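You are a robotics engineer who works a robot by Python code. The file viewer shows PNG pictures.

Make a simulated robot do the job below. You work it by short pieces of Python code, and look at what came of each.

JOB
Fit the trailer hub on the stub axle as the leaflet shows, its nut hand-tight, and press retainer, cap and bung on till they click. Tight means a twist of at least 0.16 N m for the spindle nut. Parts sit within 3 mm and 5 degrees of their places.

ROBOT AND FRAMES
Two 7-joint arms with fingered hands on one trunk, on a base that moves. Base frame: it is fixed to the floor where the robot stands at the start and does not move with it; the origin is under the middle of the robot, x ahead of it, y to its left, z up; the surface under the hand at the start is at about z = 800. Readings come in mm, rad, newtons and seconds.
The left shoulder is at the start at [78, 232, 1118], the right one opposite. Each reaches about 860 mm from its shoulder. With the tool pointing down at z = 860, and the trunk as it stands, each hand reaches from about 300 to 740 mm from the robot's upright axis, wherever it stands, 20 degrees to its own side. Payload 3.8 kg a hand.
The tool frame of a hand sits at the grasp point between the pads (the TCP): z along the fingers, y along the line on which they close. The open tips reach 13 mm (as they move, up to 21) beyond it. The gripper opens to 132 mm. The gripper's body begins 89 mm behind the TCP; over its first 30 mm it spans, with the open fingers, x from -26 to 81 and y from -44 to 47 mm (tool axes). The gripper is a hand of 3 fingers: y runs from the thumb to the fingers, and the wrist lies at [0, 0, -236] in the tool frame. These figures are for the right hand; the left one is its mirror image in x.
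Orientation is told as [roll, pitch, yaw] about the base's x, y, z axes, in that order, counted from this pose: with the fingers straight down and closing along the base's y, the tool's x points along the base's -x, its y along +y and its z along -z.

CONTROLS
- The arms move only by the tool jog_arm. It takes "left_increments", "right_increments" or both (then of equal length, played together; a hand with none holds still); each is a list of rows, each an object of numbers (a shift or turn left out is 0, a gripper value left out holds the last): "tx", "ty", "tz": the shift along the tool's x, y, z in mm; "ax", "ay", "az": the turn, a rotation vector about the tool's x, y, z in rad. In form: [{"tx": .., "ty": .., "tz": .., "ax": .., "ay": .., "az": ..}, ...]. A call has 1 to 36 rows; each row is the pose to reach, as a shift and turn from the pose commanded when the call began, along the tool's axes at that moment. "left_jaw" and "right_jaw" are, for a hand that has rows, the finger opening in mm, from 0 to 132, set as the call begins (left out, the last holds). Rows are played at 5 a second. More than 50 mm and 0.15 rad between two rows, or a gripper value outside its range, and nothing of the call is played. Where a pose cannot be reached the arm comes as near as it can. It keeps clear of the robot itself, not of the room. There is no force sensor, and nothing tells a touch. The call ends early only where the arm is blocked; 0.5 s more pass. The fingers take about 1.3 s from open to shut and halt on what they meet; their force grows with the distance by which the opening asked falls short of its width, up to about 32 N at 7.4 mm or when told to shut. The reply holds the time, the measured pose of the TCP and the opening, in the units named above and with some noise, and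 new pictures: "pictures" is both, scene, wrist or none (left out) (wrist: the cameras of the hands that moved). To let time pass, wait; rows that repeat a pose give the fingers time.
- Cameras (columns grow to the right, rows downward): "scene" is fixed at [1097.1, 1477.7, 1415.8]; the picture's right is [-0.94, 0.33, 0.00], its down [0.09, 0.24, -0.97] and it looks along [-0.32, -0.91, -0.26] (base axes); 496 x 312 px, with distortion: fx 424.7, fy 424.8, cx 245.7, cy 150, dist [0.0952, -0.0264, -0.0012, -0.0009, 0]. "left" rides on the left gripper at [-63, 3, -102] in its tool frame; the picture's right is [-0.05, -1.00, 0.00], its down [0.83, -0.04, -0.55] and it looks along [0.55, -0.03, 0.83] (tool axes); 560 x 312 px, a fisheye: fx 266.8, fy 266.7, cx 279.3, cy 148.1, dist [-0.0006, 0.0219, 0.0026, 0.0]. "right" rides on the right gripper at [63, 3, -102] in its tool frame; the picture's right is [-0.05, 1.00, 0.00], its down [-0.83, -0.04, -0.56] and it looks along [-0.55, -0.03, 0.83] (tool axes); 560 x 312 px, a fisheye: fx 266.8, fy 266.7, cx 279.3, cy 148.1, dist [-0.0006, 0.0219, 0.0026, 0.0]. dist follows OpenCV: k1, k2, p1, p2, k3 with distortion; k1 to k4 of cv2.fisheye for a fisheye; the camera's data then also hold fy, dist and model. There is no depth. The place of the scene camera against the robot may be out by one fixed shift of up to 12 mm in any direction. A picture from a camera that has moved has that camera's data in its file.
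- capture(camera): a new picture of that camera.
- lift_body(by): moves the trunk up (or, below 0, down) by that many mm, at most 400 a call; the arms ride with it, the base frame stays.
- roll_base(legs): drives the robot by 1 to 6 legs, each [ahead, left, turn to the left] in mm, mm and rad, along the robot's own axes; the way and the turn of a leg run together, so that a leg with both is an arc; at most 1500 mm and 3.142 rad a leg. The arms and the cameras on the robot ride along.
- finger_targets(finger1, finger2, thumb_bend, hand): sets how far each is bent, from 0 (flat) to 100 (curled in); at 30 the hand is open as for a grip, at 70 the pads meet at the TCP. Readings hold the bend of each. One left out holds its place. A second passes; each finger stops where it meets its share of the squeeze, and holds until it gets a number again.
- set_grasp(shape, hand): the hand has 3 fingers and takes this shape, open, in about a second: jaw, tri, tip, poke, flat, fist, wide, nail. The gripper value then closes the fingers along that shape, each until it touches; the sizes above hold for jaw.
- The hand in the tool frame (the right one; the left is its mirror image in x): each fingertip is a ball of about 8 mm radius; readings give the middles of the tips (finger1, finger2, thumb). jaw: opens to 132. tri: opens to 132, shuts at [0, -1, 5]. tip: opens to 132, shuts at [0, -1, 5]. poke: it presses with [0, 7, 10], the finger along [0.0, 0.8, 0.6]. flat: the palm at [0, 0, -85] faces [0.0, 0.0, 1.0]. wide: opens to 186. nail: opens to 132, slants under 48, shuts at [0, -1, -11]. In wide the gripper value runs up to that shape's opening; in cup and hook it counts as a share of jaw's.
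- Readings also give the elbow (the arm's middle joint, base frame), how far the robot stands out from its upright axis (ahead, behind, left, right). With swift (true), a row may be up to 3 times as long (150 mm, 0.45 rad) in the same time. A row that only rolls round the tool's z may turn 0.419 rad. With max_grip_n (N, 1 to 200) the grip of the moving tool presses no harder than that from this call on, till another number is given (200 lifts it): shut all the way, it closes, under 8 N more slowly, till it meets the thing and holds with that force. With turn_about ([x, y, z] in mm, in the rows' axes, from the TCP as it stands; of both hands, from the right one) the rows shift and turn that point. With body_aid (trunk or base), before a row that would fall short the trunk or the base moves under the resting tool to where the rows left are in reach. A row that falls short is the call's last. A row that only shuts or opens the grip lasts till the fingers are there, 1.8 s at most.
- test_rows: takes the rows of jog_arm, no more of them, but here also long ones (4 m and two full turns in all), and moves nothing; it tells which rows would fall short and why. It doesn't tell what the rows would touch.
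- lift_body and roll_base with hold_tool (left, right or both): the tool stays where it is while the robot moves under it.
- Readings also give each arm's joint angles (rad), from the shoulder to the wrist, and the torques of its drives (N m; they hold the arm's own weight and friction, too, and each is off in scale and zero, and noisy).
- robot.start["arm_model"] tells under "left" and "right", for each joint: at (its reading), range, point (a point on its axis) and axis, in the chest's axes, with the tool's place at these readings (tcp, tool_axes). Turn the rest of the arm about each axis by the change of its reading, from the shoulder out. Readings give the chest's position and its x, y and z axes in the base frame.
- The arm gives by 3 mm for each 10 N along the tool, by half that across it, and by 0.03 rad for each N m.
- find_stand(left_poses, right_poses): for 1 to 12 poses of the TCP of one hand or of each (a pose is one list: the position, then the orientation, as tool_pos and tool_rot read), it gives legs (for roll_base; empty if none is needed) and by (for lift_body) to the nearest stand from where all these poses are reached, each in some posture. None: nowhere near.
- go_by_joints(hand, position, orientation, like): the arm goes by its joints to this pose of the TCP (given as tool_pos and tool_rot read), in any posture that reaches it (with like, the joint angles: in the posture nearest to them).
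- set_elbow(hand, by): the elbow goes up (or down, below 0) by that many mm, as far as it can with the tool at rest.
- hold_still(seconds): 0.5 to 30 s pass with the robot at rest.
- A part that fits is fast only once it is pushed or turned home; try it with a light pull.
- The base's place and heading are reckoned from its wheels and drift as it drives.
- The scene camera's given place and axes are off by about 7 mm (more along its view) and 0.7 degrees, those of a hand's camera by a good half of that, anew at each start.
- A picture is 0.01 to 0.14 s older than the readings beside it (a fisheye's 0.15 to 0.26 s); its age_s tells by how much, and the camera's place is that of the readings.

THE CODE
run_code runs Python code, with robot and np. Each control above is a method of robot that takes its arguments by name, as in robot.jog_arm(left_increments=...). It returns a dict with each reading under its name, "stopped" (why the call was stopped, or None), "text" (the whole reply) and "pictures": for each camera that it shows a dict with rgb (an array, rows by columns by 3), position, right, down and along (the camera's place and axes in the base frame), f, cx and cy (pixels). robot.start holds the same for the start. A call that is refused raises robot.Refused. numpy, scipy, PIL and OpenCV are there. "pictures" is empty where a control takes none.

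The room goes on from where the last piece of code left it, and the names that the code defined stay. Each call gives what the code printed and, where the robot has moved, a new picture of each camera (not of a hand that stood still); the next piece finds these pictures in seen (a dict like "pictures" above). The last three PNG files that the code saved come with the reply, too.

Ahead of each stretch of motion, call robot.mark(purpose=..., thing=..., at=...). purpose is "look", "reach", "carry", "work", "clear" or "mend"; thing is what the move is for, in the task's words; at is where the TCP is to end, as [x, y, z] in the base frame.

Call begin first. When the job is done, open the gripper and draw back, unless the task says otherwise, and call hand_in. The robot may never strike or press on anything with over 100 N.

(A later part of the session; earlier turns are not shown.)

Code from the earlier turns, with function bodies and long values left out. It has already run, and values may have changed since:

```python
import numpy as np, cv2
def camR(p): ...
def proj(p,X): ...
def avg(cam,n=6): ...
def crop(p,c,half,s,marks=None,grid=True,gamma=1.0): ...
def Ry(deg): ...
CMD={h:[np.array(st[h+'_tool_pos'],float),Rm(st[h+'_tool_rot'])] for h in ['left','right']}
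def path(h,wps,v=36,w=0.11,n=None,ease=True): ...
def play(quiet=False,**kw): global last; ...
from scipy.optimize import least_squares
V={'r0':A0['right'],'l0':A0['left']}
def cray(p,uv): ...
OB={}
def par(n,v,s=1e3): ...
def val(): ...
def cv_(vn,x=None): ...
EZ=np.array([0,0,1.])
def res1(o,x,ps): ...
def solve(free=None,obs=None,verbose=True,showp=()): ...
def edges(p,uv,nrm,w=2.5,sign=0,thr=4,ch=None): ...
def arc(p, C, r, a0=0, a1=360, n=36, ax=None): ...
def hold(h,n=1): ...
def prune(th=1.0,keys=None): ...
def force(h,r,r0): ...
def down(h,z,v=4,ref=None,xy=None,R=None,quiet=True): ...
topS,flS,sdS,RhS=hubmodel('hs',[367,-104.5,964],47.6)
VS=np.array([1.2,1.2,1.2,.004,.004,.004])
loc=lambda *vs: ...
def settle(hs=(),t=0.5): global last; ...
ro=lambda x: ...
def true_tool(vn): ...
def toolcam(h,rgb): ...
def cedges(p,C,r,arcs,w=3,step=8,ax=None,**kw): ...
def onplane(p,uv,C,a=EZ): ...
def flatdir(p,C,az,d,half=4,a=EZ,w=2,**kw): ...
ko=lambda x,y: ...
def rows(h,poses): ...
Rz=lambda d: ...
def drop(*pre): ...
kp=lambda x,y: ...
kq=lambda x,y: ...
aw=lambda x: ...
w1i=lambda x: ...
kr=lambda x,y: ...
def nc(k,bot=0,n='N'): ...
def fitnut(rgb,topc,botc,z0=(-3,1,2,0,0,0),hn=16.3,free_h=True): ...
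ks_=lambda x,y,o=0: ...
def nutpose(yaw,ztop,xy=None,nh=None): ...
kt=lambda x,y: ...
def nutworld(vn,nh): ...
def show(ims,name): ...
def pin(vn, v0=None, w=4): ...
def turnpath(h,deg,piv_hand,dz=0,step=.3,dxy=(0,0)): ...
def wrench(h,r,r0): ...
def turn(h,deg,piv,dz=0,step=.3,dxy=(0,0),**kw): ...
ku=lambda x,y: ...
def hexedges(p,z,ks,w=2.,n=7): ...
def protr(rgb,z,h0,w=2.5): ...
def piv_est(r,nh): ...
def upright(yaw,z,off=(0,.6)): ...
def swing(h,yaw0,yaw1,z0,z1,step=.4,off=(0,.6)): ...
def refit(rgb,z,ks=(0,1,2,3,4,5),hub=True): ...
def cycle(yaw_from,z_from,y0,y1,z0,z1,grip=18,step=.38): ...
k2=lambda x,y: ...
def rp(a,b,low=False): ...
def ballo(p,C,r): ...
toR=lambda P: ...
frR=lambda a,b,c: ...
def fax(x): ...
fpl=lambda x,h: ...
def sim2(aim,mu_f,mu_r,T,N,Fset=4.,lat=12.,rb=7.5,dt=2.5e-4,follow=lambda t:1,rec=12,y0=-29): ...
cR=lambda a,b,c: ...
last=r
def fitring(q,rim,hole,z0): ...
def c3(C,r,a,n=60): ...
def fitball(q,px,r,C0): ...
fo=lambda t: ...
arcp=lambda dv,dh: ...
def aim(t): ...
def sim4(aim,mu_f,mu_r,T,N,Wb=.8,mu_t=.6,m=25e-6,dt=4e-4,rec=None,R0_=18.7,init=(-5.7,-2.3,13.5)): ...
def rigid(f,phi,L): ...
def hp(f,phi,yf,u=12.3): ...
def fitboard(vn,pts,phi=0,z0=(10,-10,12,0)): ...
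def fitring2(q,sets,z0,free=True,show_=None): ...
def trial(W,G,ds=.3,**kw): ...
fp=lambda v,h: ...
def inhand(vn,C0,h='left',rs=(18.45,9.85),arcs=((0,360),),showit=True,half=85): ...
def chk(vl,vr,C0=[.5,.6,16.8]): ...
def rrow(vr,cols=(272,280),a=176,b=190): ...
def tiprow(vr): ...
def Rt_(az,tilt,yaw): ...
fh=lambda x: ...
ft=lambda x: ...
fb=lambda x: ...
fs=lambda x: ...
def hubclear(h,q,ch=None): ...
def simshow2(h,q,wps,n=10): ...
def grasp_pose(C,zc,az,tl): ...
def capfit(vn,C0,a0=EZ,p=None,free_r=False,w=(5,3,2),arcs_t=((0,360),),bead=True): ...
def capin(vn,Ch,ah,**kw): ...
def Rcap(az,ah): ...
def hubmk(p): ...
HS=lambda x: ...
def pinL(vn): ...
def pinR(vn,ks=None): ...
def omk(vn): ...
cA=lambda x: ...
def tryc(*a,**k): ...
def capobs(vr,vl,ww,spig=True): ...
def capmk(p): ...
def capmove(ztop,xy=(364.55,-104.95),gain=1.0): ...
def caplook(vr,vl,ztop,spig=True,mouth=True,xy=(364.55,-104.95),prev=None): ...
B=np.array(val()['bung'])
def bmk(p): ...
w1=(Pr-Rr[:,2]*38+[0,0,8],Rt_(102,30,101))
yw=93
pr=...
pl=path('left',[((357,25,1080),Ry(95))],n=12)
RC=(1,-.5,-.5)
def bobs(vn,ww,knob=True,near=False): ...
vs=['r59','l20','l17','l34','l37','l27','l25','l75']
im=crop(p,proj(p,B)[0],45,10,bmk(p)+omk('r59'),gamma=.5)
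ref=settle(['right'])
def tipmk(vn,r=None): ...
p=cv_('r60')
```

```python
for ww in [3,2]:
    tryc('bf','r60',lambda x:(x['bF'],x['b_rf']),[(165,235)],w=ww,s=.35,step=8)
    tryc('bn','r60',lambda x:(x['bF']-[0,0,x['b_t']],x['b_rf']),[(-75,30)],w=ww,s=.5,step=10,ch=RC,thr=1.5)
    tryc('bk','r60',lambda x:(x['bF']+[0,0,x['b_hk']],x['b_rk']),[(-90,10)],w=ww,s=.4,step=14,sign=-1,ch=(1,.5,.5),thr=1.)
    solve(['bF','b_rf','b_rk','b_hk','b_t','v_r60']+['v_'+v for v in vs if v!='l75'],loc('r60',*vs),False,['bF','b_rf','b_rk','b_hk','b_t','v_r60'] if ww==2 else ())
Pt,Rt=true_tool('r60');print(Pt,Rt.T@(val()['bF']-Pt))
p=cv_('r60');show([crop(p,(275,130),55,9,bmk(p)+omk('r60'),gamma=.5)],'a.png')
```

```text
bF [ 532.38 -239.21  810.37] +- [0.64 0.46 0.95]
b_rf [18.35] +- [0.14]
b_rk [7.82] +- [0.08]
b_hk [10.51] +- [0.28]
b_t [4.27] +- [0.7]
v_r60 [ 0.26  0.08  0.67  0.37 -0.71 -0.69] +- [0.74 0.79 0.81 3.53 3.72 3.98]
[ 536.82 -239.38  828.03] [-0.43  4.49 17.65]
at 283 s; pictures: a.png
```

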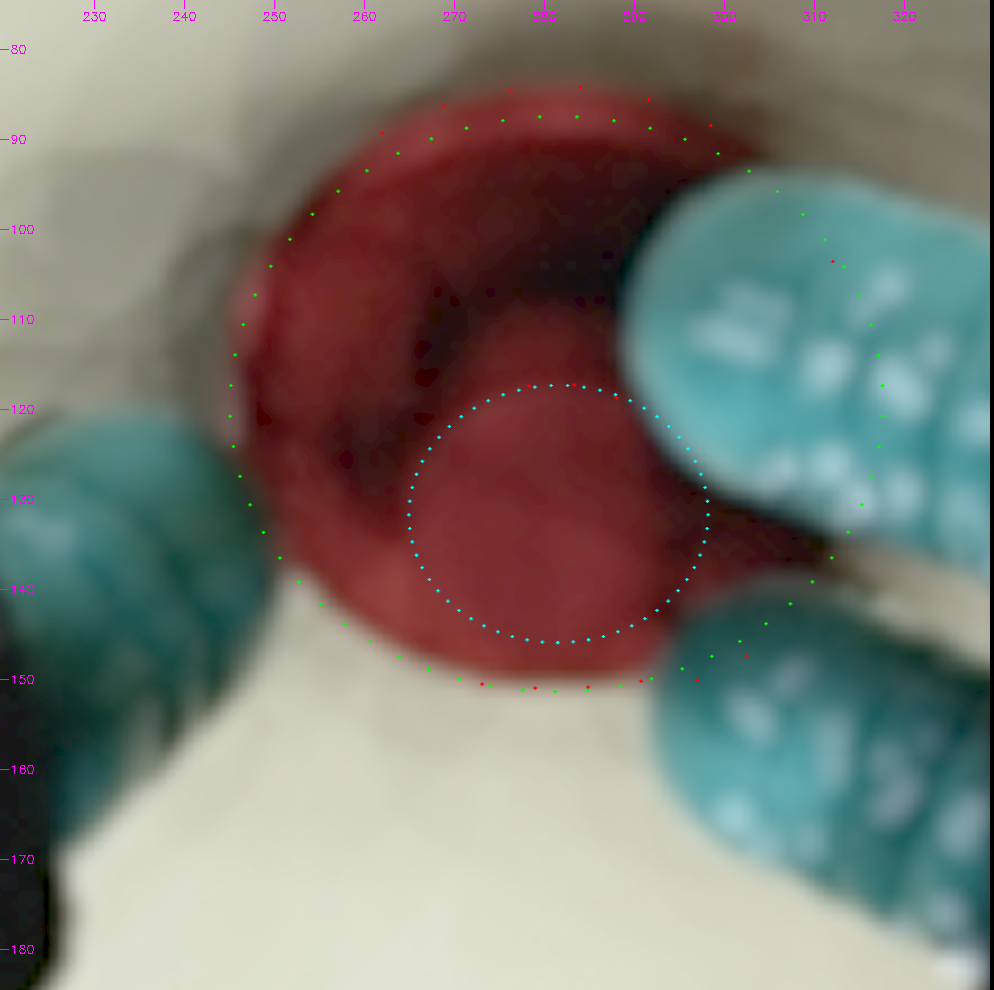

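```python
F,e=down('right',822.8,v=2,ref=ref,xy=(534.8,-240.3))
for z in [821.6,820.4,819.2]:
    if F[2]>1.8: break
    F,e=down('right',z,v=1,ref=ref)
settle(['right']);print(force('right',last,ref),last['right_fingertips'])
V['r61']=avg('right');par('v_r61',np.zeros(6),VS.copy())
p=cv_('r61');show([crop(p,(275,140),60,8,bmk(p)+tipmk('r61'),gamma=.5),crop(p,(275,140),60,8,gamma=.5)],'a.png');print(true_tool('r61')[0])
```

```text
z 822.8 err [-0.1 -0.9  1.2] F [0.3 0.2 1.2] w 17.3 rpy [-0.2 -0.1 93.2] 
z 821.6 err [-0.3 -1.   1.8] F [-0.5 -0.5  4.9] w 18.0 rpy [-0.2 -0.1 93.2] 
right pos [ 534.5 -241.3  823.4] err [-0.3 -1.   1.8] rpy° [-0.11 -0.06 93.05] w 18.3 bend [65.0, 65.0, 65.0]
   q [1.754, 1.203, -1.396, 1.689, -1.534, 1.372, 0.827] tq [13.37, 4.79, 5.1, -0.2, 0.11, 0.01, -0.03] elb [327.1, -449.0, 1115.5]
   t 285.6 stopped None chest [34.6, 0.2, 1097.9]
[ 0.3  -0.44  3.72] [[12.3, 16.7, 5.4], [-12.1, 16.6, 4.2], [0.4, -18.5, 4.3]]
[ 535.23 -239.72  823.59]
at 286 s; pictures: scene, right, a.png
```

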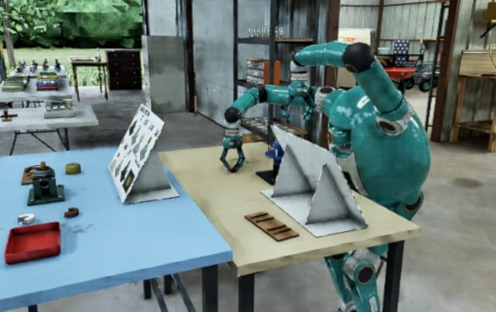

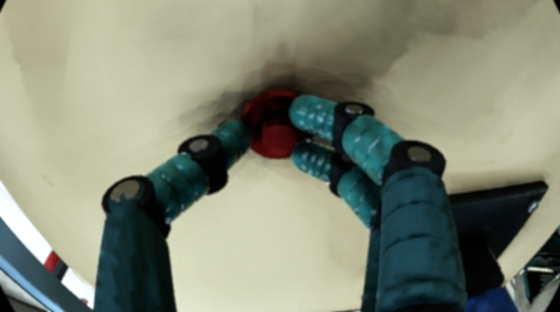

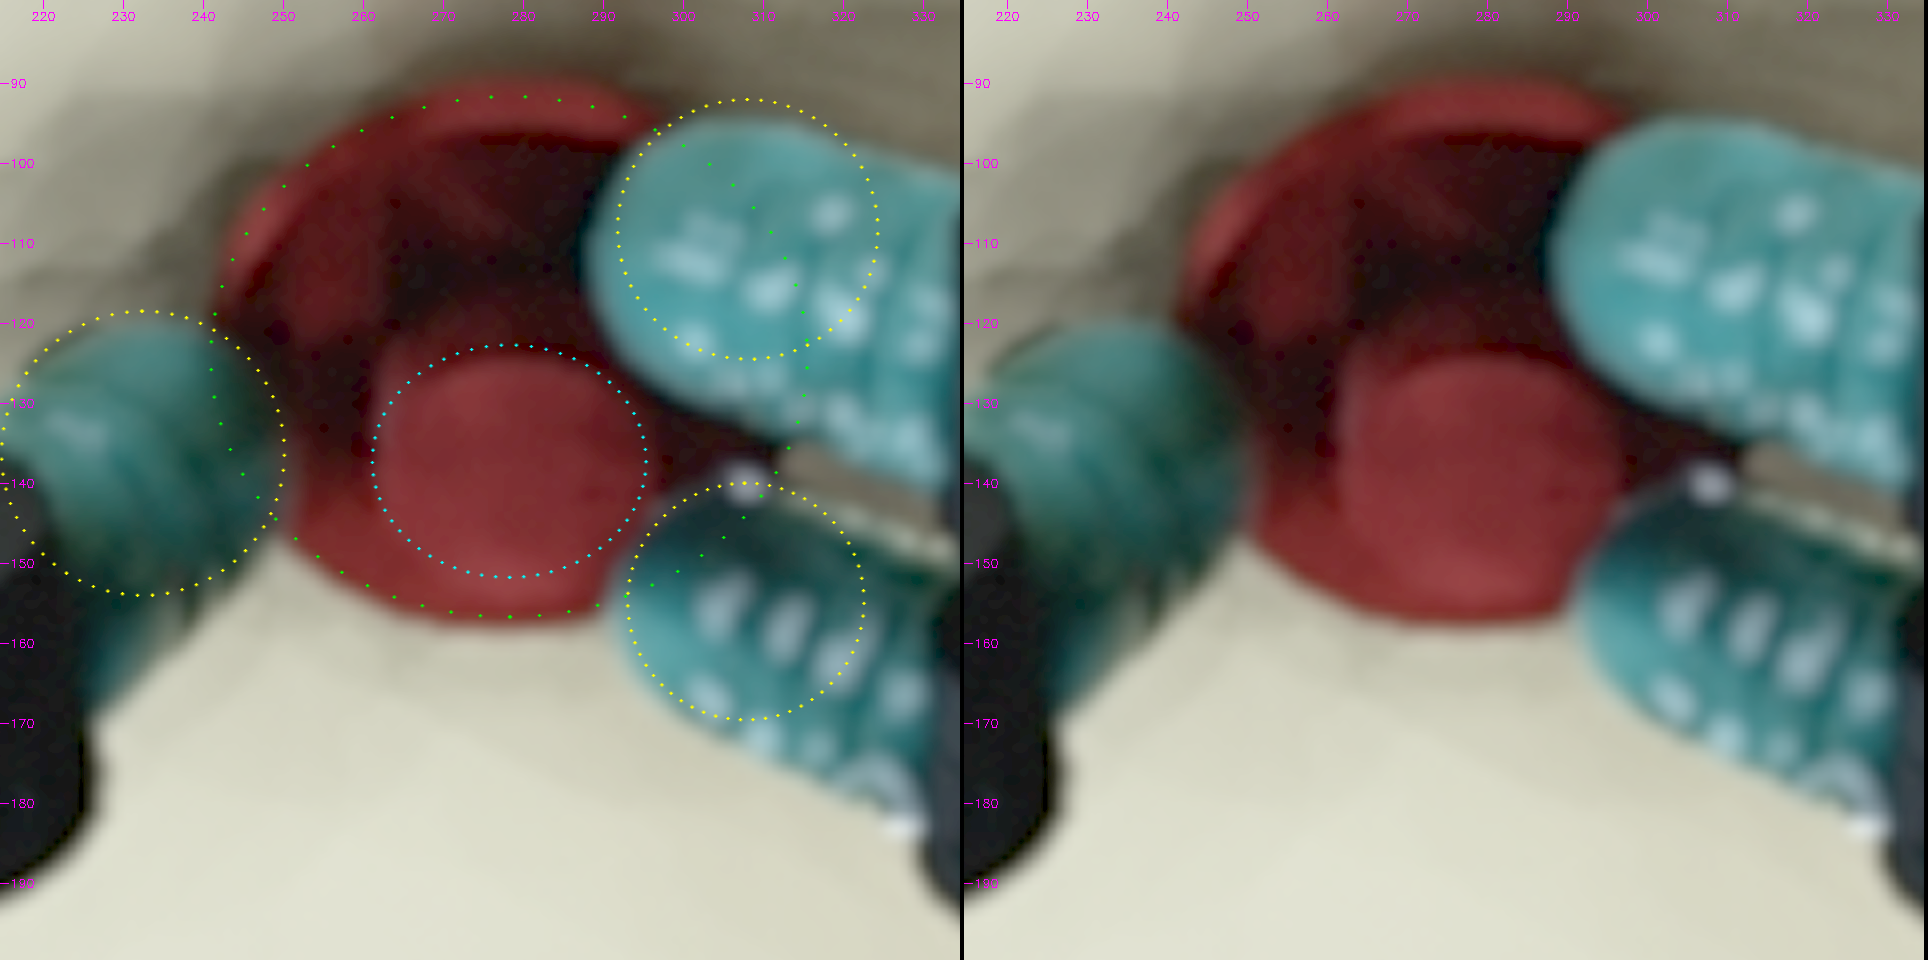

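```python
r=play(right=path('right',[(CMD['right'][0]+[0,0,.5],None)],n=2)+[(CMD['right'][0]+[0,0,.5],CMD['right'][1])]*3,right_jaw=0,max_grip_n=6)
settle(['right']);print(force('right',last,ref),last['right_fingertips'])
V['r62']=avg('right');par('v_r62',np.zeros(6),VS.copy())
p=cv_('r62');show([crop(p,(275,140),60,8,bmk(p)+tipmk('r62'),gamma=.5),crop(p,(275,140),60,8,gamma=.5)],'a.png');print(true_tool('r62')[0])
```

```text
right pos [ 534.7 -241.1  823.9] err [-0.1 -0.8  1.8] rpy° [-0.23 -0.17 93.16] w 6.0 bend [69.0, 67.0, 68.0]
   q [1.754, 1.204, -1.396, 1.691, -1.534, 1.37, 0.827] tq [13.18, 5.53, 5.41, -0.12, 0.0, 0.07, -0.01] elb [326.8, -448.4, 1116.2]
   t 287.0 stopped None chest [34.7, 0.2, 1097.9]
right pos [ 534.2 -239.1  823.8] err [-0.6  1.2  1.7] rpy° [-0.23 -0.17 93.16] w 5.6 bend [69.0, 67.0, 68.0]
   q [1.754, 1.204, -1.395, 1.691, -1.534, 1.37, 0.827] tq [13.41, 5.75, 5.32, -0.22, -0.01, 0.04, -0.02] elb [326.8, -448.4, 1116.2]
   t 287.5 stopped None chest [34.6, 0.2, 1097.9]
[0.05 0.1  3.04] [[12.6, 8.6, 4.7], [-12.1, 11.7, 5.1], [0.2, -12.2, 4.1]]
[ 535.39 -239.51  824.07]
at 288 s; pictures: scene, right, a.png
```

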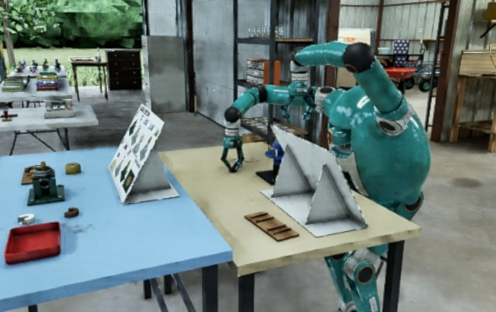

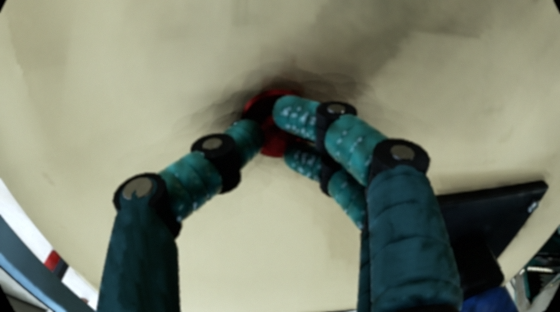

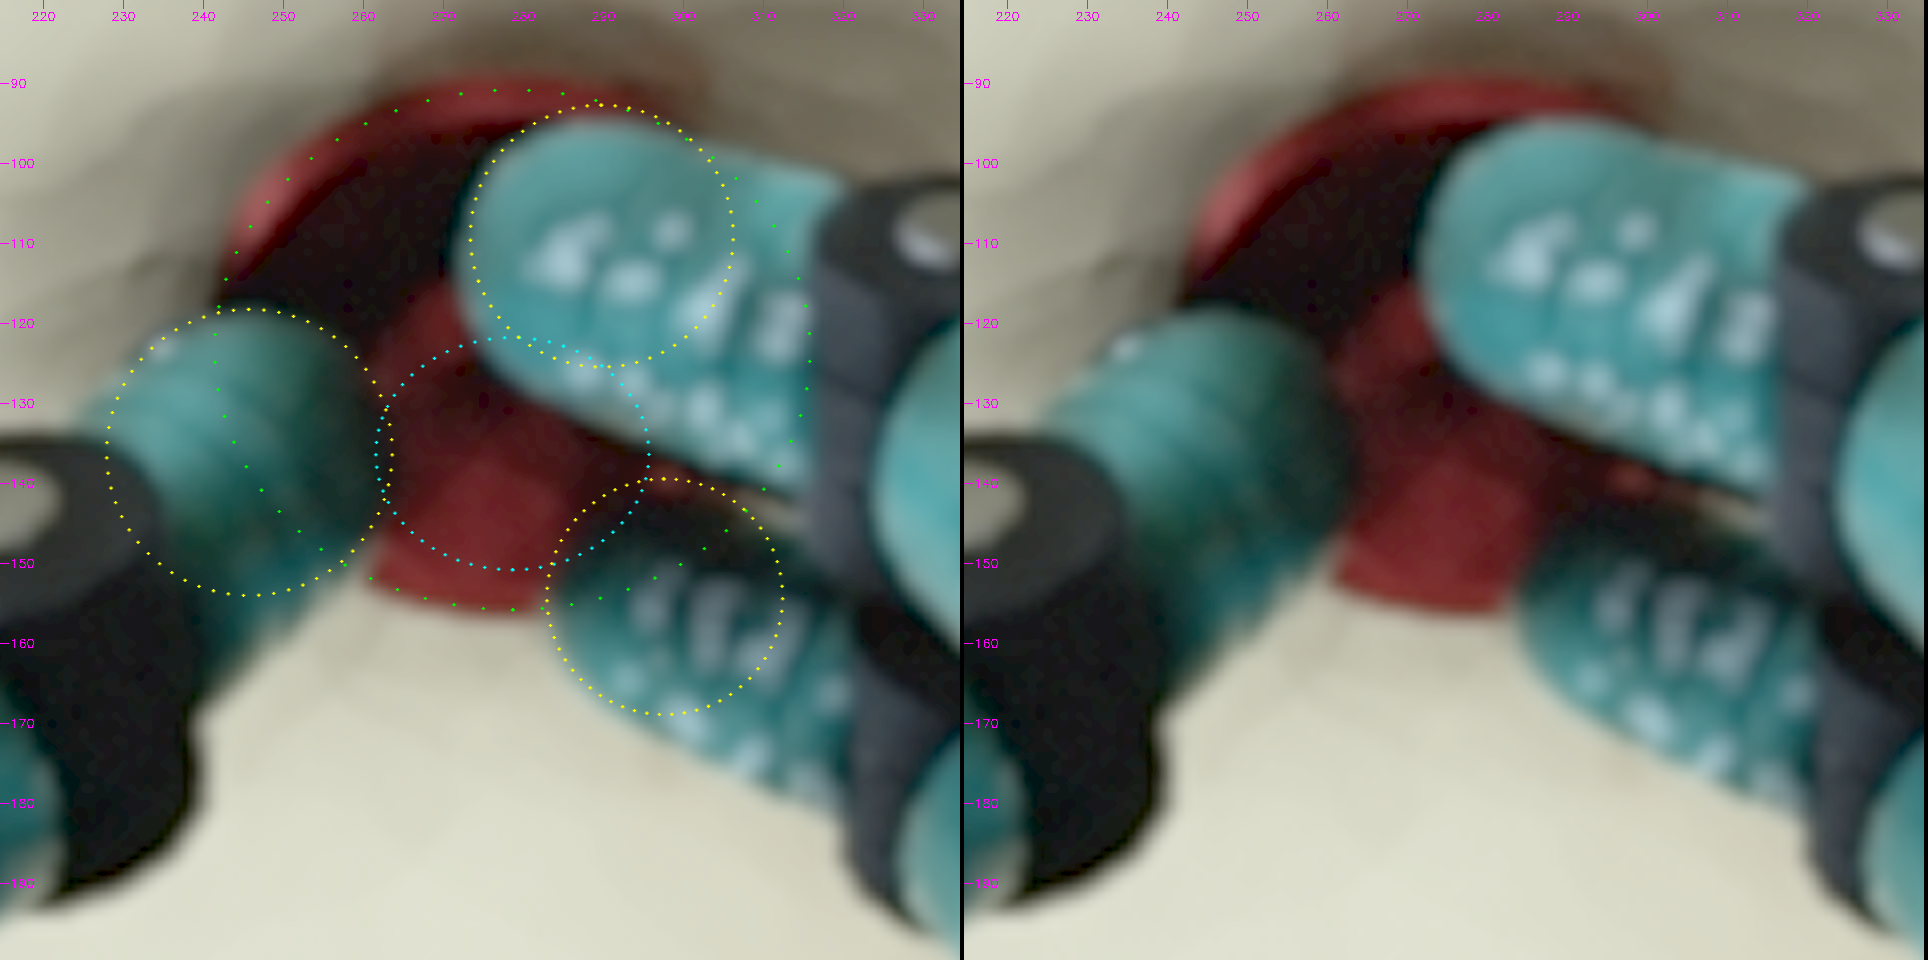

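```python
robot.mark(purpose='carry',thing='bung',at=[368,-106,1008])
r=play(right=path('right',[(CMD['right'][0]+[0,0,14],None)],n=5))
settle(['right']);print(last['right_fingertips'])
V['r63']=avg('right');par('v_r63',np.zeros(6),VS.copy())
show([crop(V['r62'],(275,130),60,8,gamma=.5),crop(V['r63'],(275,130),60,8,gamma=.5)],'a.png')
```

```text
right pos [ 534.1 -240.8  835.5] err [-0.7 -0.5 -0.6] rpy° [-0.23 -0.06 93.16] w 5.0 bend [70.0, 67.0, 69.0]
   q [1.772, 1.215, -1.384, 1.698, -1.518, 1.395, 0.827] tq [15.52, 6.18, 6.64, -0.18, 0.08, 0.13, -0.04] elb [326.2, -446.5, 1120.4]
   t 288.8 stopped None chest [34.9, 0.1, 1097.9]
right pos [ 534.2 -240.7  835.6] err [-0.6 -0.4 -0.5] rpy° [-0.23 -0.06 93.16] w 5.0 bend [70.0, 67.0, 69.0]
   q [1.772, 1.215, -1.384, 1.698, -1.518, 1.395, 0.827] tq [15.0, 5.23, 6.6, -0.43, 0.0, 0.05, -0.04] elb [326.2, -446.5, 1120.4]
   t 289.3 stopped None chest [34.9, 0.1, 1097.9]
[[12.6, 8.6, 4.7], [-12.1, 11.7, 5.1], [0.2, -12.2, 4.1]]
at 289 s; pictures: scene, right, a.png
```

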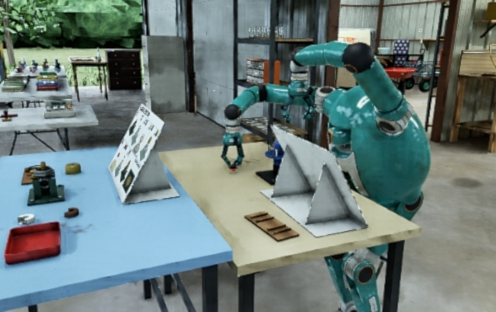

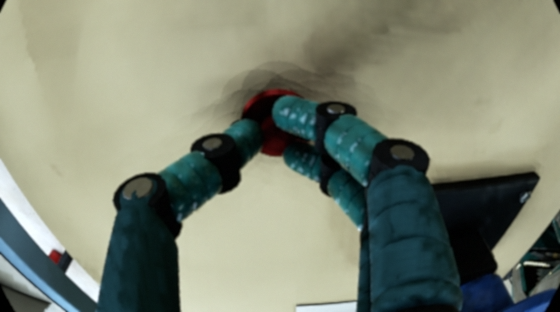

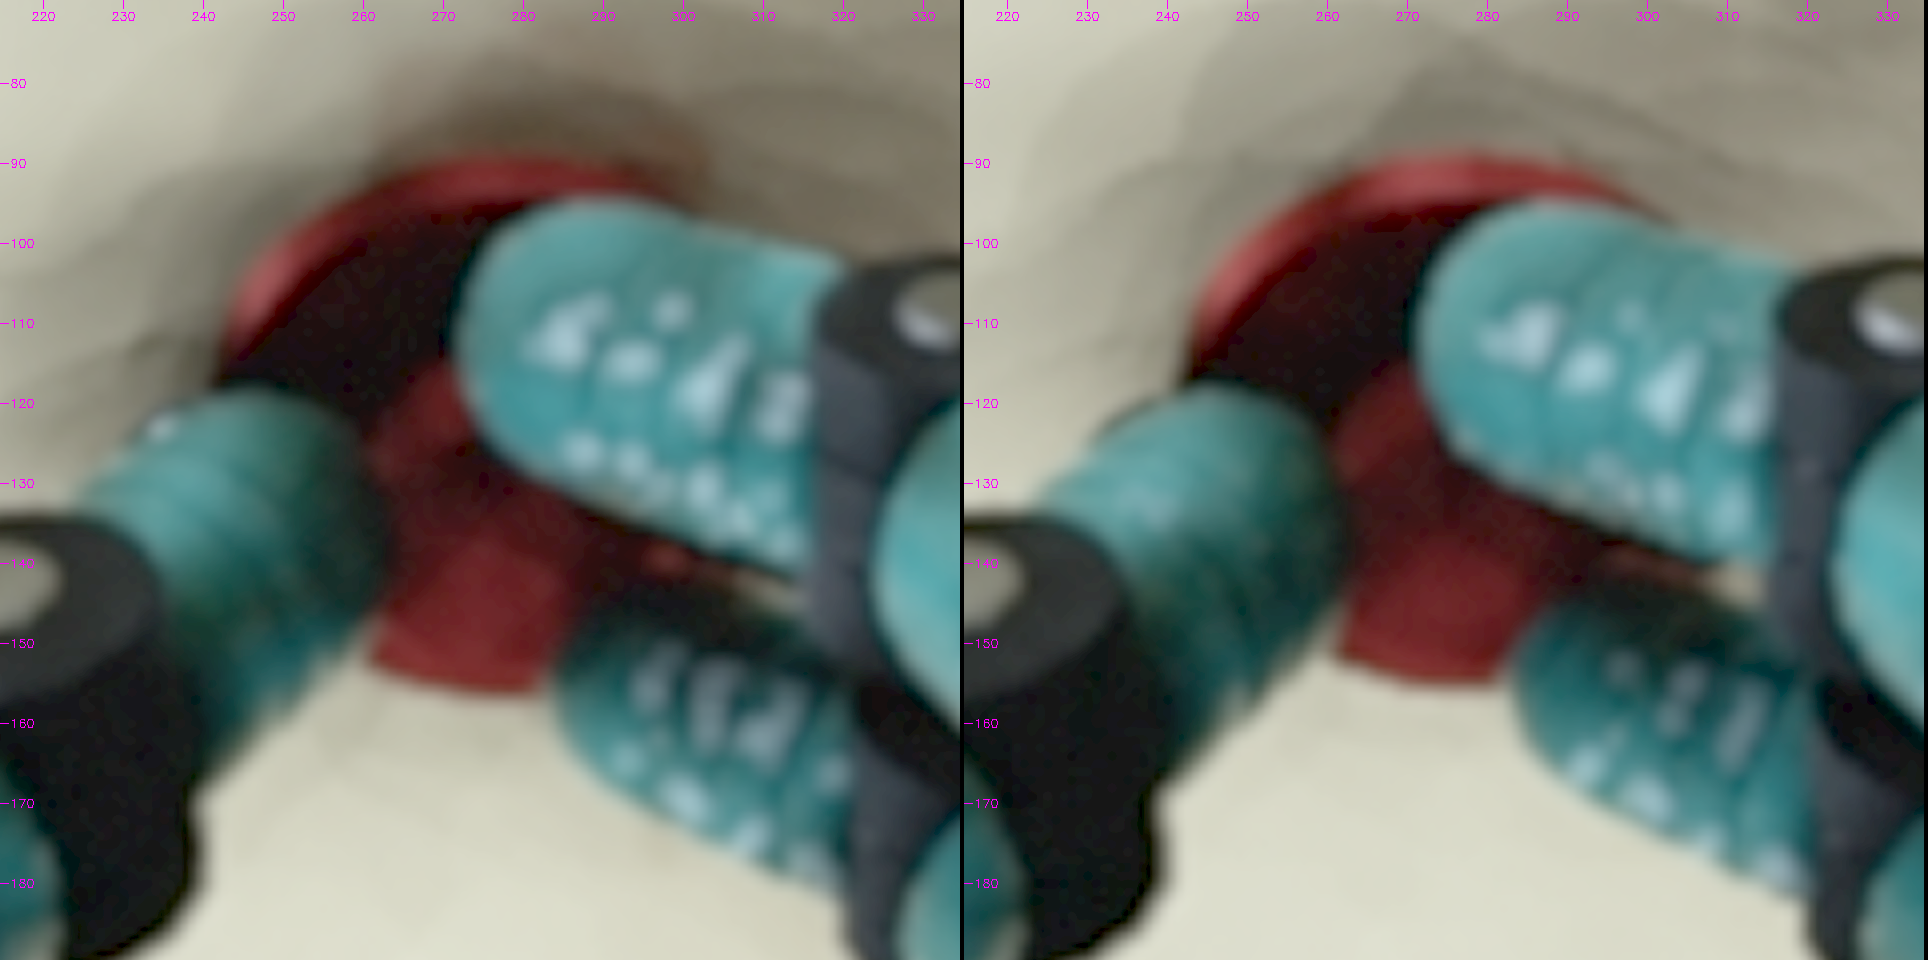

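```python
settle(['right'],2.0);print(last['right_fingertips'])
V['r64']=avg('right');par('v_r64',np.zeros(6),VS.copy())
def bungin(vn,z0,showit=False):
    # flange-top centre and tilt in the hand frame (hand at origin, yaw 0)
    p=toolcam('right',V[vn]['rgb']);x=val();z=np.array(z0,float);V['v']=p;ps={'v':(p['position'],camR(p))}
    AX=lambda z:np.array([z[3],z[4],1])/np.sqrt(1+z[3]**2+z[4]**2)
    for ww in [3,2]:
        a=AX(z)
        e1=edges(p,*arc(p,z[:3]-a*x['b_t'],x['b_rf'],-78,35,24,a),w=ww,ch=RC,thr=1.5)
        e2=edges(p,*arc(p,z[:3],x['b_rf'],180,212,8,a),w=ww,ch=RC,thr=1.5)
        S=[(cray(p,e1),x['b_t']),(cray(p,e2),0)]
        def f(z):
            a=AX(z);return np.concatenate([res1(('v','circ',r,lambda x_,d=d:(z[:3]-a*d,x['b_rf'],a),1,None),None,ps)/.3 for r,d in S]+[z[3:5]/.03,[(z[2]-z0[2])/.7]])
        z=least_squares(f,z,loss='soft_l1').x
    print(vn,z[:3].round(2),np.degrees(z[3:]).round(1),'far edge',e2[:,1].max().round(2),'near',e1[:,1].min().round(2))
    return z,crop(p,(275,125),45,6,[e1,e2,(proj(p,c3(z[:3],x['b_rf'],AX(z))),(0,255,0))],gamma=.5)
ims=[bungin(vn,[0.5,3.2,-13.3,0,0])[1] for vn in ['r62','r63','r64']]
show(ims,'a.png')
```

```text
right pos [ 534.2 -240.6  835.4] err [-0.6 -0.3 -0.7] rpy° [-0.23 -0.06 93.16] w 5.9 bend [69.0, 67.0, 68.0]
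   q [1.772, 1.213, -1.384, 1.698, -1.518, 1.395, 0.827] tq [15.03, 5.85, 6.52, -0.46, -0.01, 0.06, -0.03] elb [326.2, -446.5, 1120.4]
   t 291.3 stopped None chest [34.9, 0.1, 1097.9]
[[12.6, 8.6, 4.7], [-12.1, 11.7, 5.1], [0.2, -12.2, 4.1]]
r62 [  0.3    3.19 -11.8 ] [ 3.2 -2.5] far edge 156.97 near 89.07
r63 [  0.28   3.08 -12.58] [ 5.1 -2. ] far edge 155.54 near 88.61
r64 [  0.49   3.27 -12.73] [ 5.7 -0.6] far edge 156.37 near 89.04
at 291 s; pictures: scene, a.png
```

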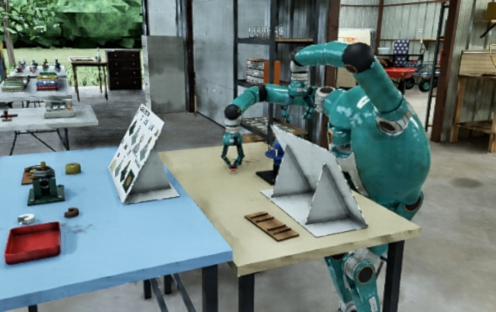

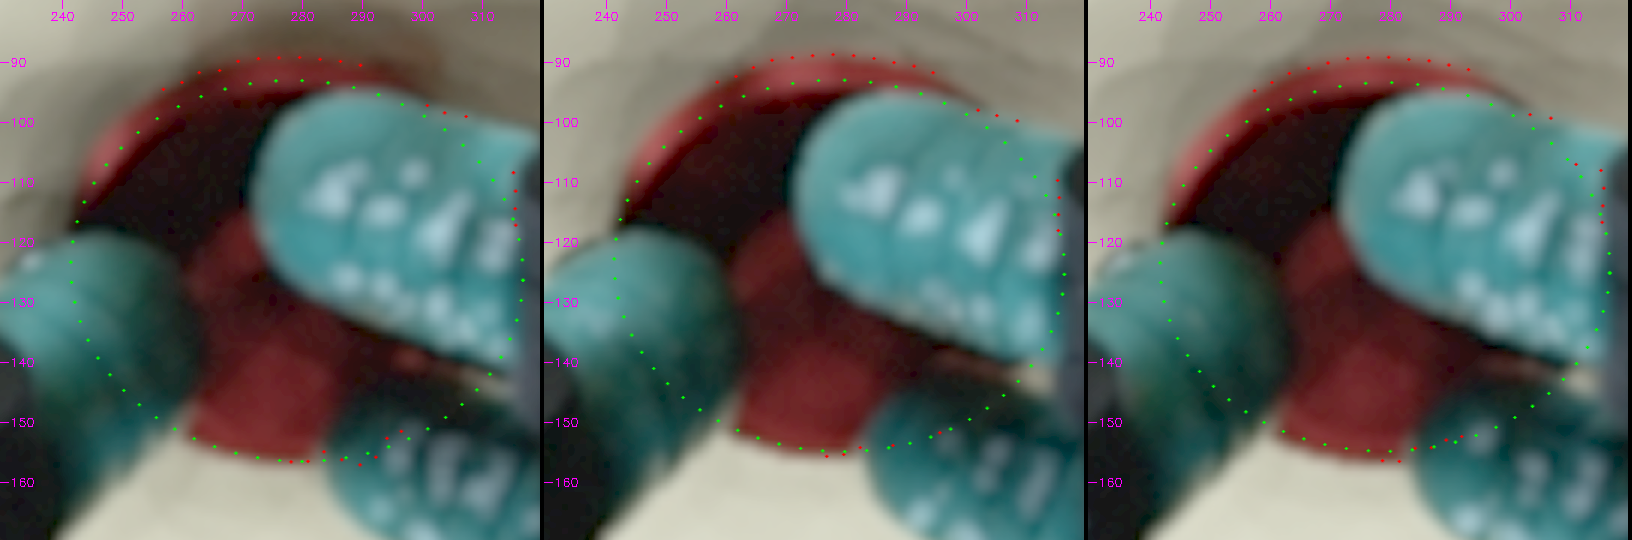

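```python
Ph=np.array([368.4,-105.9,1027])
pp=path('right',[((528,-236,885),None),((455,-178,1020),None),((388,-121,1042),None),(Ph+[0,0,7],None),(Ph,None)],v=24);print(len(pp),np.array([p[0] for p in pp]).round()[-9:])
robot.mark(purpose='carry',thing='bung',at=[368.4,-105.9,1012])
r=play(right=pp)
ref=settle(['right']);print(last['right_fingertips'])
V['r65']=avg('right');V['l76']=avg('left')
for vn in ['r65','l76']: par('v_'+vn,np.zeros(6),VS.copy())
show([crop(V['r65'],(275,110),80,6,gamma=.6),crop(V['l76'],(270,200),50,10,gamma=.6)],'a.png')
```

```text
18 [[ 467. -188. 1010.]
 [ 454. -177. 1021.]
 [ 439. -164. 1029.]
 [ 421. -149. 1036.]
 [ 402. -133. 1041.]
 [ 385. -119. 1042.]
 [ 370. -107. 1037.]
 [ 368. -106. 1031.]
 [ 368. -106. 1027.]]
right pos [ 367.2 -106.1 1026.8] err [-1.2 -0.2 -0.2] rpy° [ 0.06 -0.17 93.05] w 5.9 bend [69.0, 67.0, 68.0]
   q [2.178, 1.133, -1.18, 2.147, -1.122, 1.658, 1.491] tq [12.51, 2.99, 5.33, -1.91, -0.05, -0.01, -0.06] elb [335.6, -403.8, 1225.4]
   t 295.3 stopped None chest [33.5, 0.6, 1102.4]
right pos [ 367.3 -106.2 1026.7] err [-1.1 -0.3 -0.3] rpy° [ 0.06 -0.17 93.05] w 5.9 bend [69.0, 67.0, 68.0]
   q [2.176, 1.133, -1.18, 2.147, -1.122, 1.658, 1.491] tq [12.74, 3.23, 5.41, -2.26, 0.02, 0.07, -0.05] elb [333.7, -400.2, 1226.2]
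   t 295.8 stopped None chest [33.5, 0.5, 1102.4]
[[12.6, 8.6, 4.7], [-12.1, 11.7, 5.1], [0.2, -12.2, 4.1]]
at 296 s; pictures: scene, right, a.png
```

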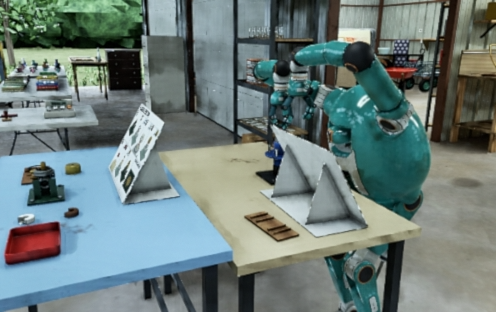

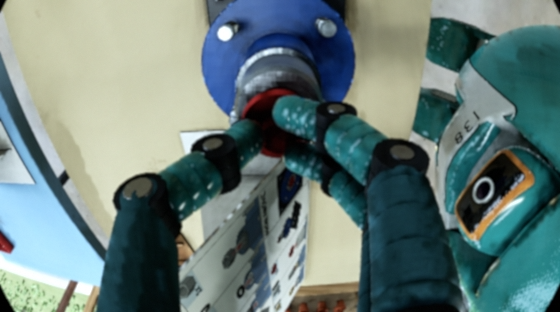

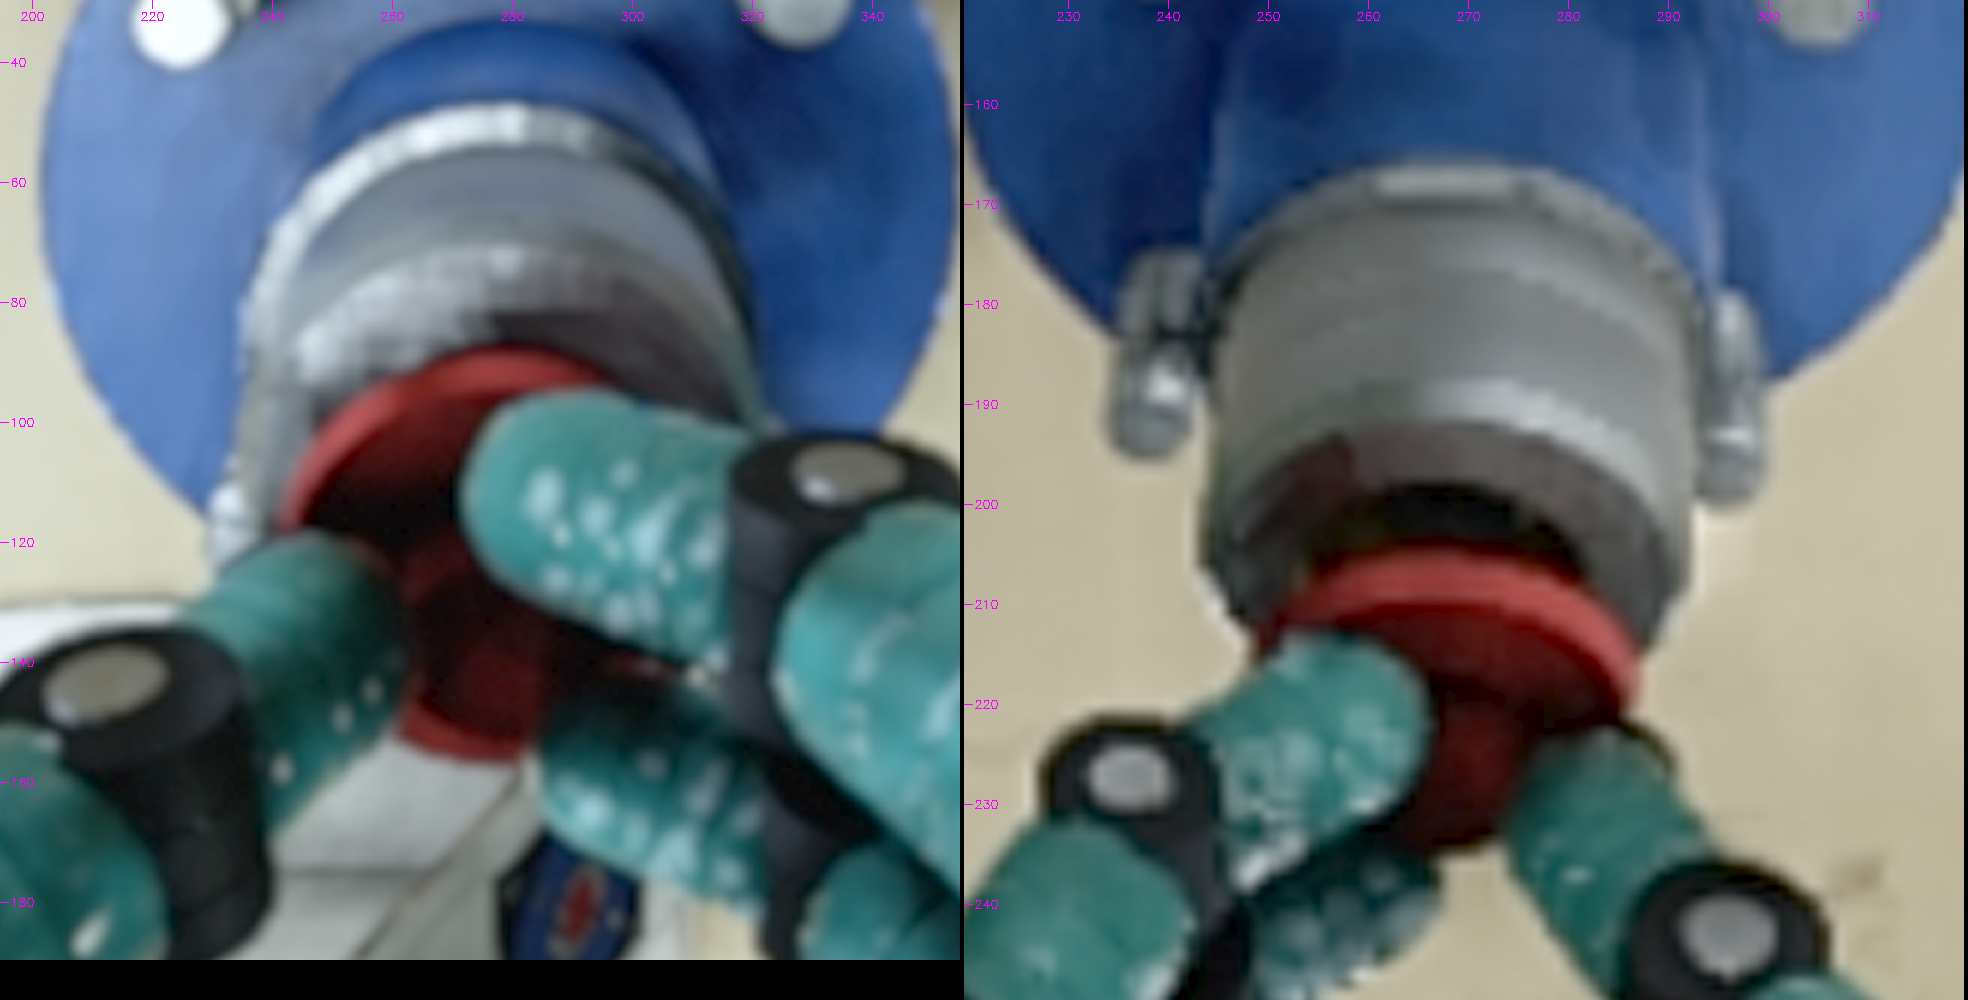

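```python
def pinH(vn,flarcs,rowmax,verbose=True):
    for ww in [4,2]:
        for k in range(4):
            uv=proj(cv_(vn),sdS(k)(val()))[0]
            if 8<uv[1]<rowmax: tryc('sc%d'%k,vn,lambda x,k=k:(sdS(k)(x),x['rst']),[(95,265)],w=ww,s=.35,step=17)
        tryc('fl',vn,lambda x:(HS(x)+[0,0,x['zf']],x['rf']),flarcs,w=ww,s=.35,step=6)
        solve(['v_'+vn],loc(vn),False)
    prune(1.,loc(vn));solve(['v_'+vn],loc(vn),verbose,['v_'+vn] if verbose else ())
LA=[(55,125),(235,305)]
pinH('l75',LA,165);pinH('l76',LA,165);pinH('r65',[(55,120),(240,305)],60)
par('cC',np.array([364.5,-104.9,995.6]),np.array([3,3,3.]));par('cT',np.zeros(2),np.array([.003,.003]))
par('bC',np.array([364.5,-105,1013.]),np.array([5,5,5.]));par('bT',np.zeros(2),np.array([.06,.06]))
bA=lambda x:np.array([x['bT'][0],x['bT'][1],1])/np.sqrt(1+x['bT'][0]**2+x['bT'][1]**2)
def bobs2(vr,vl,ww):
    tryc('Bn',vr,lambda x:(x['bC']-bA(x)*x['b_t'],x['b_rf'],bA(x)),[(-25,72)],w=ww,s=.35,step=7,ch=RC,thr=1.5,sign=-1)
    tryc('Bt',vr,lambda x:(x['bC'],x['b_rf'],bA(x)),[(5,65)],w=ww,s=.45,step=7,ch=RC,thr=1.5,sign=1)
    tryc('Bf',vr,lambda x:(x['bC'],x['b_rf'],bA(x)),[(148,182)],w=ww,s=.35,step=6,ch=RC,thr=1.5,sign=-1)
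    tryc('Bn',vl,lambda x:(x['bC']-bA(x)*x['b_t'],x['b_rf'],bA(x)),[(-75,55)],w=ww,s=.35,step=8,ch=RC,thr=1.5,sign=-1)
    tryc('Bt',vl,lambda x:(x['bC'],x['b_rf'],bA(x)),[(-65,20)],w=ww,s=.45,step=8,ch=RC,thr=1.5,sign=1)
def Bmk(p):
    x=val();a=bA(x);return [(proj(p,c3(x['bC'],x['b_rf'],a)),(0,255,0)),(proj(p,c3(x['bC']-a*x['b_t'],x['b_rf'],a)),(0,255,255)),(proj(p,c3(x['cC'],x['c_rh'],EZ)),(255,255,0)),(proj(p,c3(x['cC'],x['c_rt'],EZ)),(255,255,0))]
for ww in [3,2,1.5]:
    tryc('ch','l75',lambda x:(x['cC'],x['c_rh'],cA(x)),[(0,350)],w=ww,s=.3,step=12)
    tryc('ch','l76',lambda x:(x['cC'],x['c_rh'],cA(x)),[(-50,50)],w=ww,s=.3,step=12)
    tryc('ct','l75',lambda x:(x['cC'],x['c_rt'],cA(x)),[(-50,40)],w=min(ww,2),s=.3,step=10,sign=1)
    tryc('ct','l76',lambda x:(x['cC'],x['c_rt'],cA(x)),[(-50,40)],w=min(ww,2),s=.3,step=10,sign=1)
    bobs2('r65','l76',ww+1)
    fr=['cC','bC','bT','b_t','v_l75','v_l76','v_r65']
    solve(fr,loc('l75','l76','r65'),ww==1.5,fr[:4] if ww==1.5 else ())
print(np.degrees(val()['bT']))
pr,pl=cv_('r65'),cv_('l76')
show([crop(pr,(275,100),80,6,Bmk(pr)+omk('r65'),gamma=.6),crop(pl,(270,200),50,10,Bmk(pl)+omk('l76'),gamma=.6)],'a.png')
```

```text
rms {'sc0@l75': 0.11, 'sc1@l75': 0.14, 'fl@l75': 0.28}
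v_l75 [ 0.3   1.43  0.79 -4.5   1.36  2.38] +- [0.73 0.78 0.6  2.67 2.35 2.69]
rms {'sc0@l76': 0.12, 'sc1@l76': 0.15, 'fl@l76': 0.3}
v_l76 [ 0.43  1.39  0.58 -4.44  1.09  2.15] +- [0.73 0.78 0.61 2.67 2.35 2.69]
rms {'sc2@r65': 0.22, 'sc3@r65': 0.16, 'fl@r65': 0.33}
v_r65 [-0.91  0.34 -1.29 -1.07  1.29  0.03] +- [0.52 0.56 0.33 2.97 2.21 2.32]
rms {'sc0@l75': 0.11, 'sc1@l75': 0.12, 'fl@l75': 0.29, 'sc0@l76': 0.13, 'sc1@l76': 0.14, 'fl@l76': 0.3, 'sc2@r65': 0.21, 'sc3@r65': 0.18, 'fl@r65': 0.31, 'ch@l75': 0.62, 'ch@l76': 0.29, 'ct@l75': 0.2, 'ct@l76': 0.29, 'Bn@r65': 0.27, 'Bt@r65': 0.87, 'Bf@r65': 0.36, 'Bn@l76': 0.32, 'Bt@l76': 0.35}
cC [ 364.39 -108.63  992.69] +- [0.23 1.28 1.34]
bC [ 364.79 -105.38 1016.79] +- [0.21 0.19 0.31]
bT [-0.06  0.09] +- [0.02 0.01]
b_t [6.26] +- [0.22]
[-3.45  5.15]
at 296 s; pictures: a.png
```

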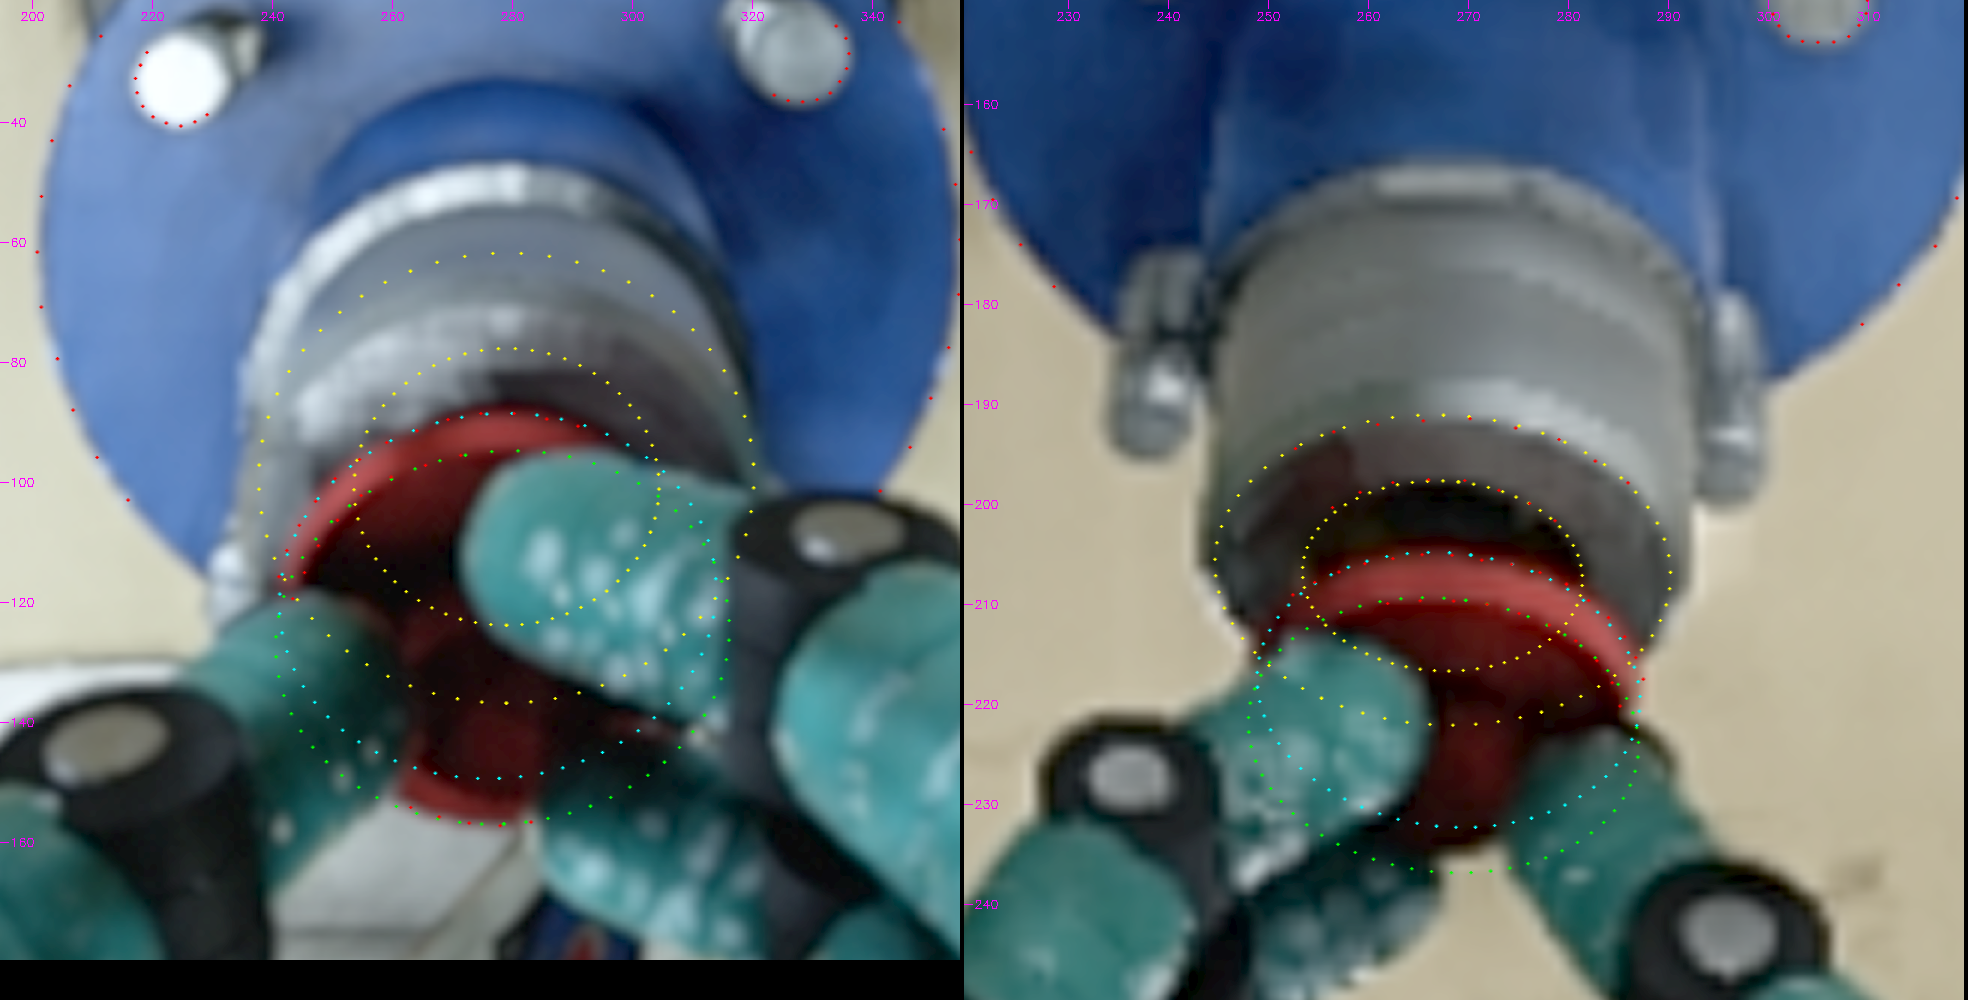

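```python
par('cC',np.array([364.5,-104.9,996.]),np.array([.3,.3,3.]))
par('b_rt',16.8,1.0);par('b_t',4.0,.8);par('b_ch',1.5,.7);par('b_rf',18.35,.3)
par('bC',np.array([364.8,-105,1014.]),np.array([5,5,5.]));par('bT',np.array([-.015,.025]),np.array([.025,.025]))
def bobs2(vr,vl,ww):
    tryc('Bn',vr,lambda x:(x['bC']-bA(x)*x['b_t'],x['b_rf'],bA(x)),[(-25,72)],w=ww,s=.35,step=7,ch=RC,thr=1.5,sign=-1)
    tryc('Bt',vr,lambda x:(x['bC'],x['b_rt'],bA(x)),[(8,65)],w=ww,s=.45,step=7,ch=RC,thr=1.5,sign=1)
    tryc('Bf',vr,lambda x:(x['bC']-bA(x)*x['b_ch'],x['b_rf'],bA(x)),[(155,185)],w=ww,s=.35,step=6,ch=RC,thr=1.5,sign=-1)
    tryc('Bn',vl,lambda x:(x['bC']-bA(x)*x['b_t'],x['b_rf'],bA(x)),[(-75,55)],w=ww,s=.35,step=8,ch=RC,thr=1.5,sign=-1)
    tryc('Bt',vl,lambda x:(x['bC'],x['b_rt'],bA(x)),[(-65,20)],w=ww,s=.45,step=8,ch=RC,thr=1.5,sign=1)
def Bmk(p):
    x=val();a=bA(x);return [(proj(p,c3(x['bC'],x['b_rt'],a)),(0,255,0)),(proj(p,c3(x['bC']-a*x['b_t'],x['b_rf'],a)),(0,255,255)),(proj(p,c3(x['cC'],x['c_rh'],EZ)),(255,255,0)),(proj(p,c3(x['cC'],x['c_rt'],EZ)),(255,255,0))]
for ww in [3,2,1.5]:
    bobs2('r65','l76',ww+1)
    fr=['cC','bC','bT','b_t','b_rt','b_rf','b_ch','v_l75','v_l76','v_r65']
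    solve(fr,loc('l75','l76','r65'),ww==1.5,fr[:7] if ww==1.5 else ())
print(np.degrees(val()['bT']));Pt,Rt=true_tool('r65');print(Pt,Rt.T@(val()['bC']-Pt))
pr,pl=cv_('r65'),cv_('l76')
show([crop(pr,(275,100),80,6,Bmk(pr)+omk('r65'),gamma=.6),crop(pl,(270,200),50,10,Bmk(pl)+omk('l76'),gamma=.6)],'a.png')
```

```text
rms {'sc0@l75': 0.12, 'sc1@l75': 0.14, 'fl@l75': 0.3, 'sc0@l76': 0.15, 'sc1@l76': 0.16, 'fl@l76': 0.3, 'sc2@r65': 0.21, 'sc3@r65': 0.16, 'fl@r65': 0.34, 'ch@l75': 0.75, 'ch@l76': 0.31, 'ct@l75': 0.27, 'ct@l76': 0.34, 'Bn@r65': 0.17, 'Bt@r65': 0.19, 'Bf@r65': 0.15, 'Bn@l76': 0.11, 'Bt@l76': 0.08}
cC [ 364.27 -105.1   996.43] +- [0.17 0.29 0.36]
bC [ 364.81 -104.81 1014.9 ] +- [0.23 0.21 0.46]
bT [-0.01 -0.  ] +- [0.02 0.02]
b_t [4.18] +- [0.37]
b_rt [17.23] +- [0.22]
b_rf [18.72] +- [0.17]
b_ch [1.04] +- [0.53]
[-0.39 -0.05]
[ 367.65 -105.55 1027.6 ] [-0.88  2.76 12.71]
at 296 s; pictures: a.png
```

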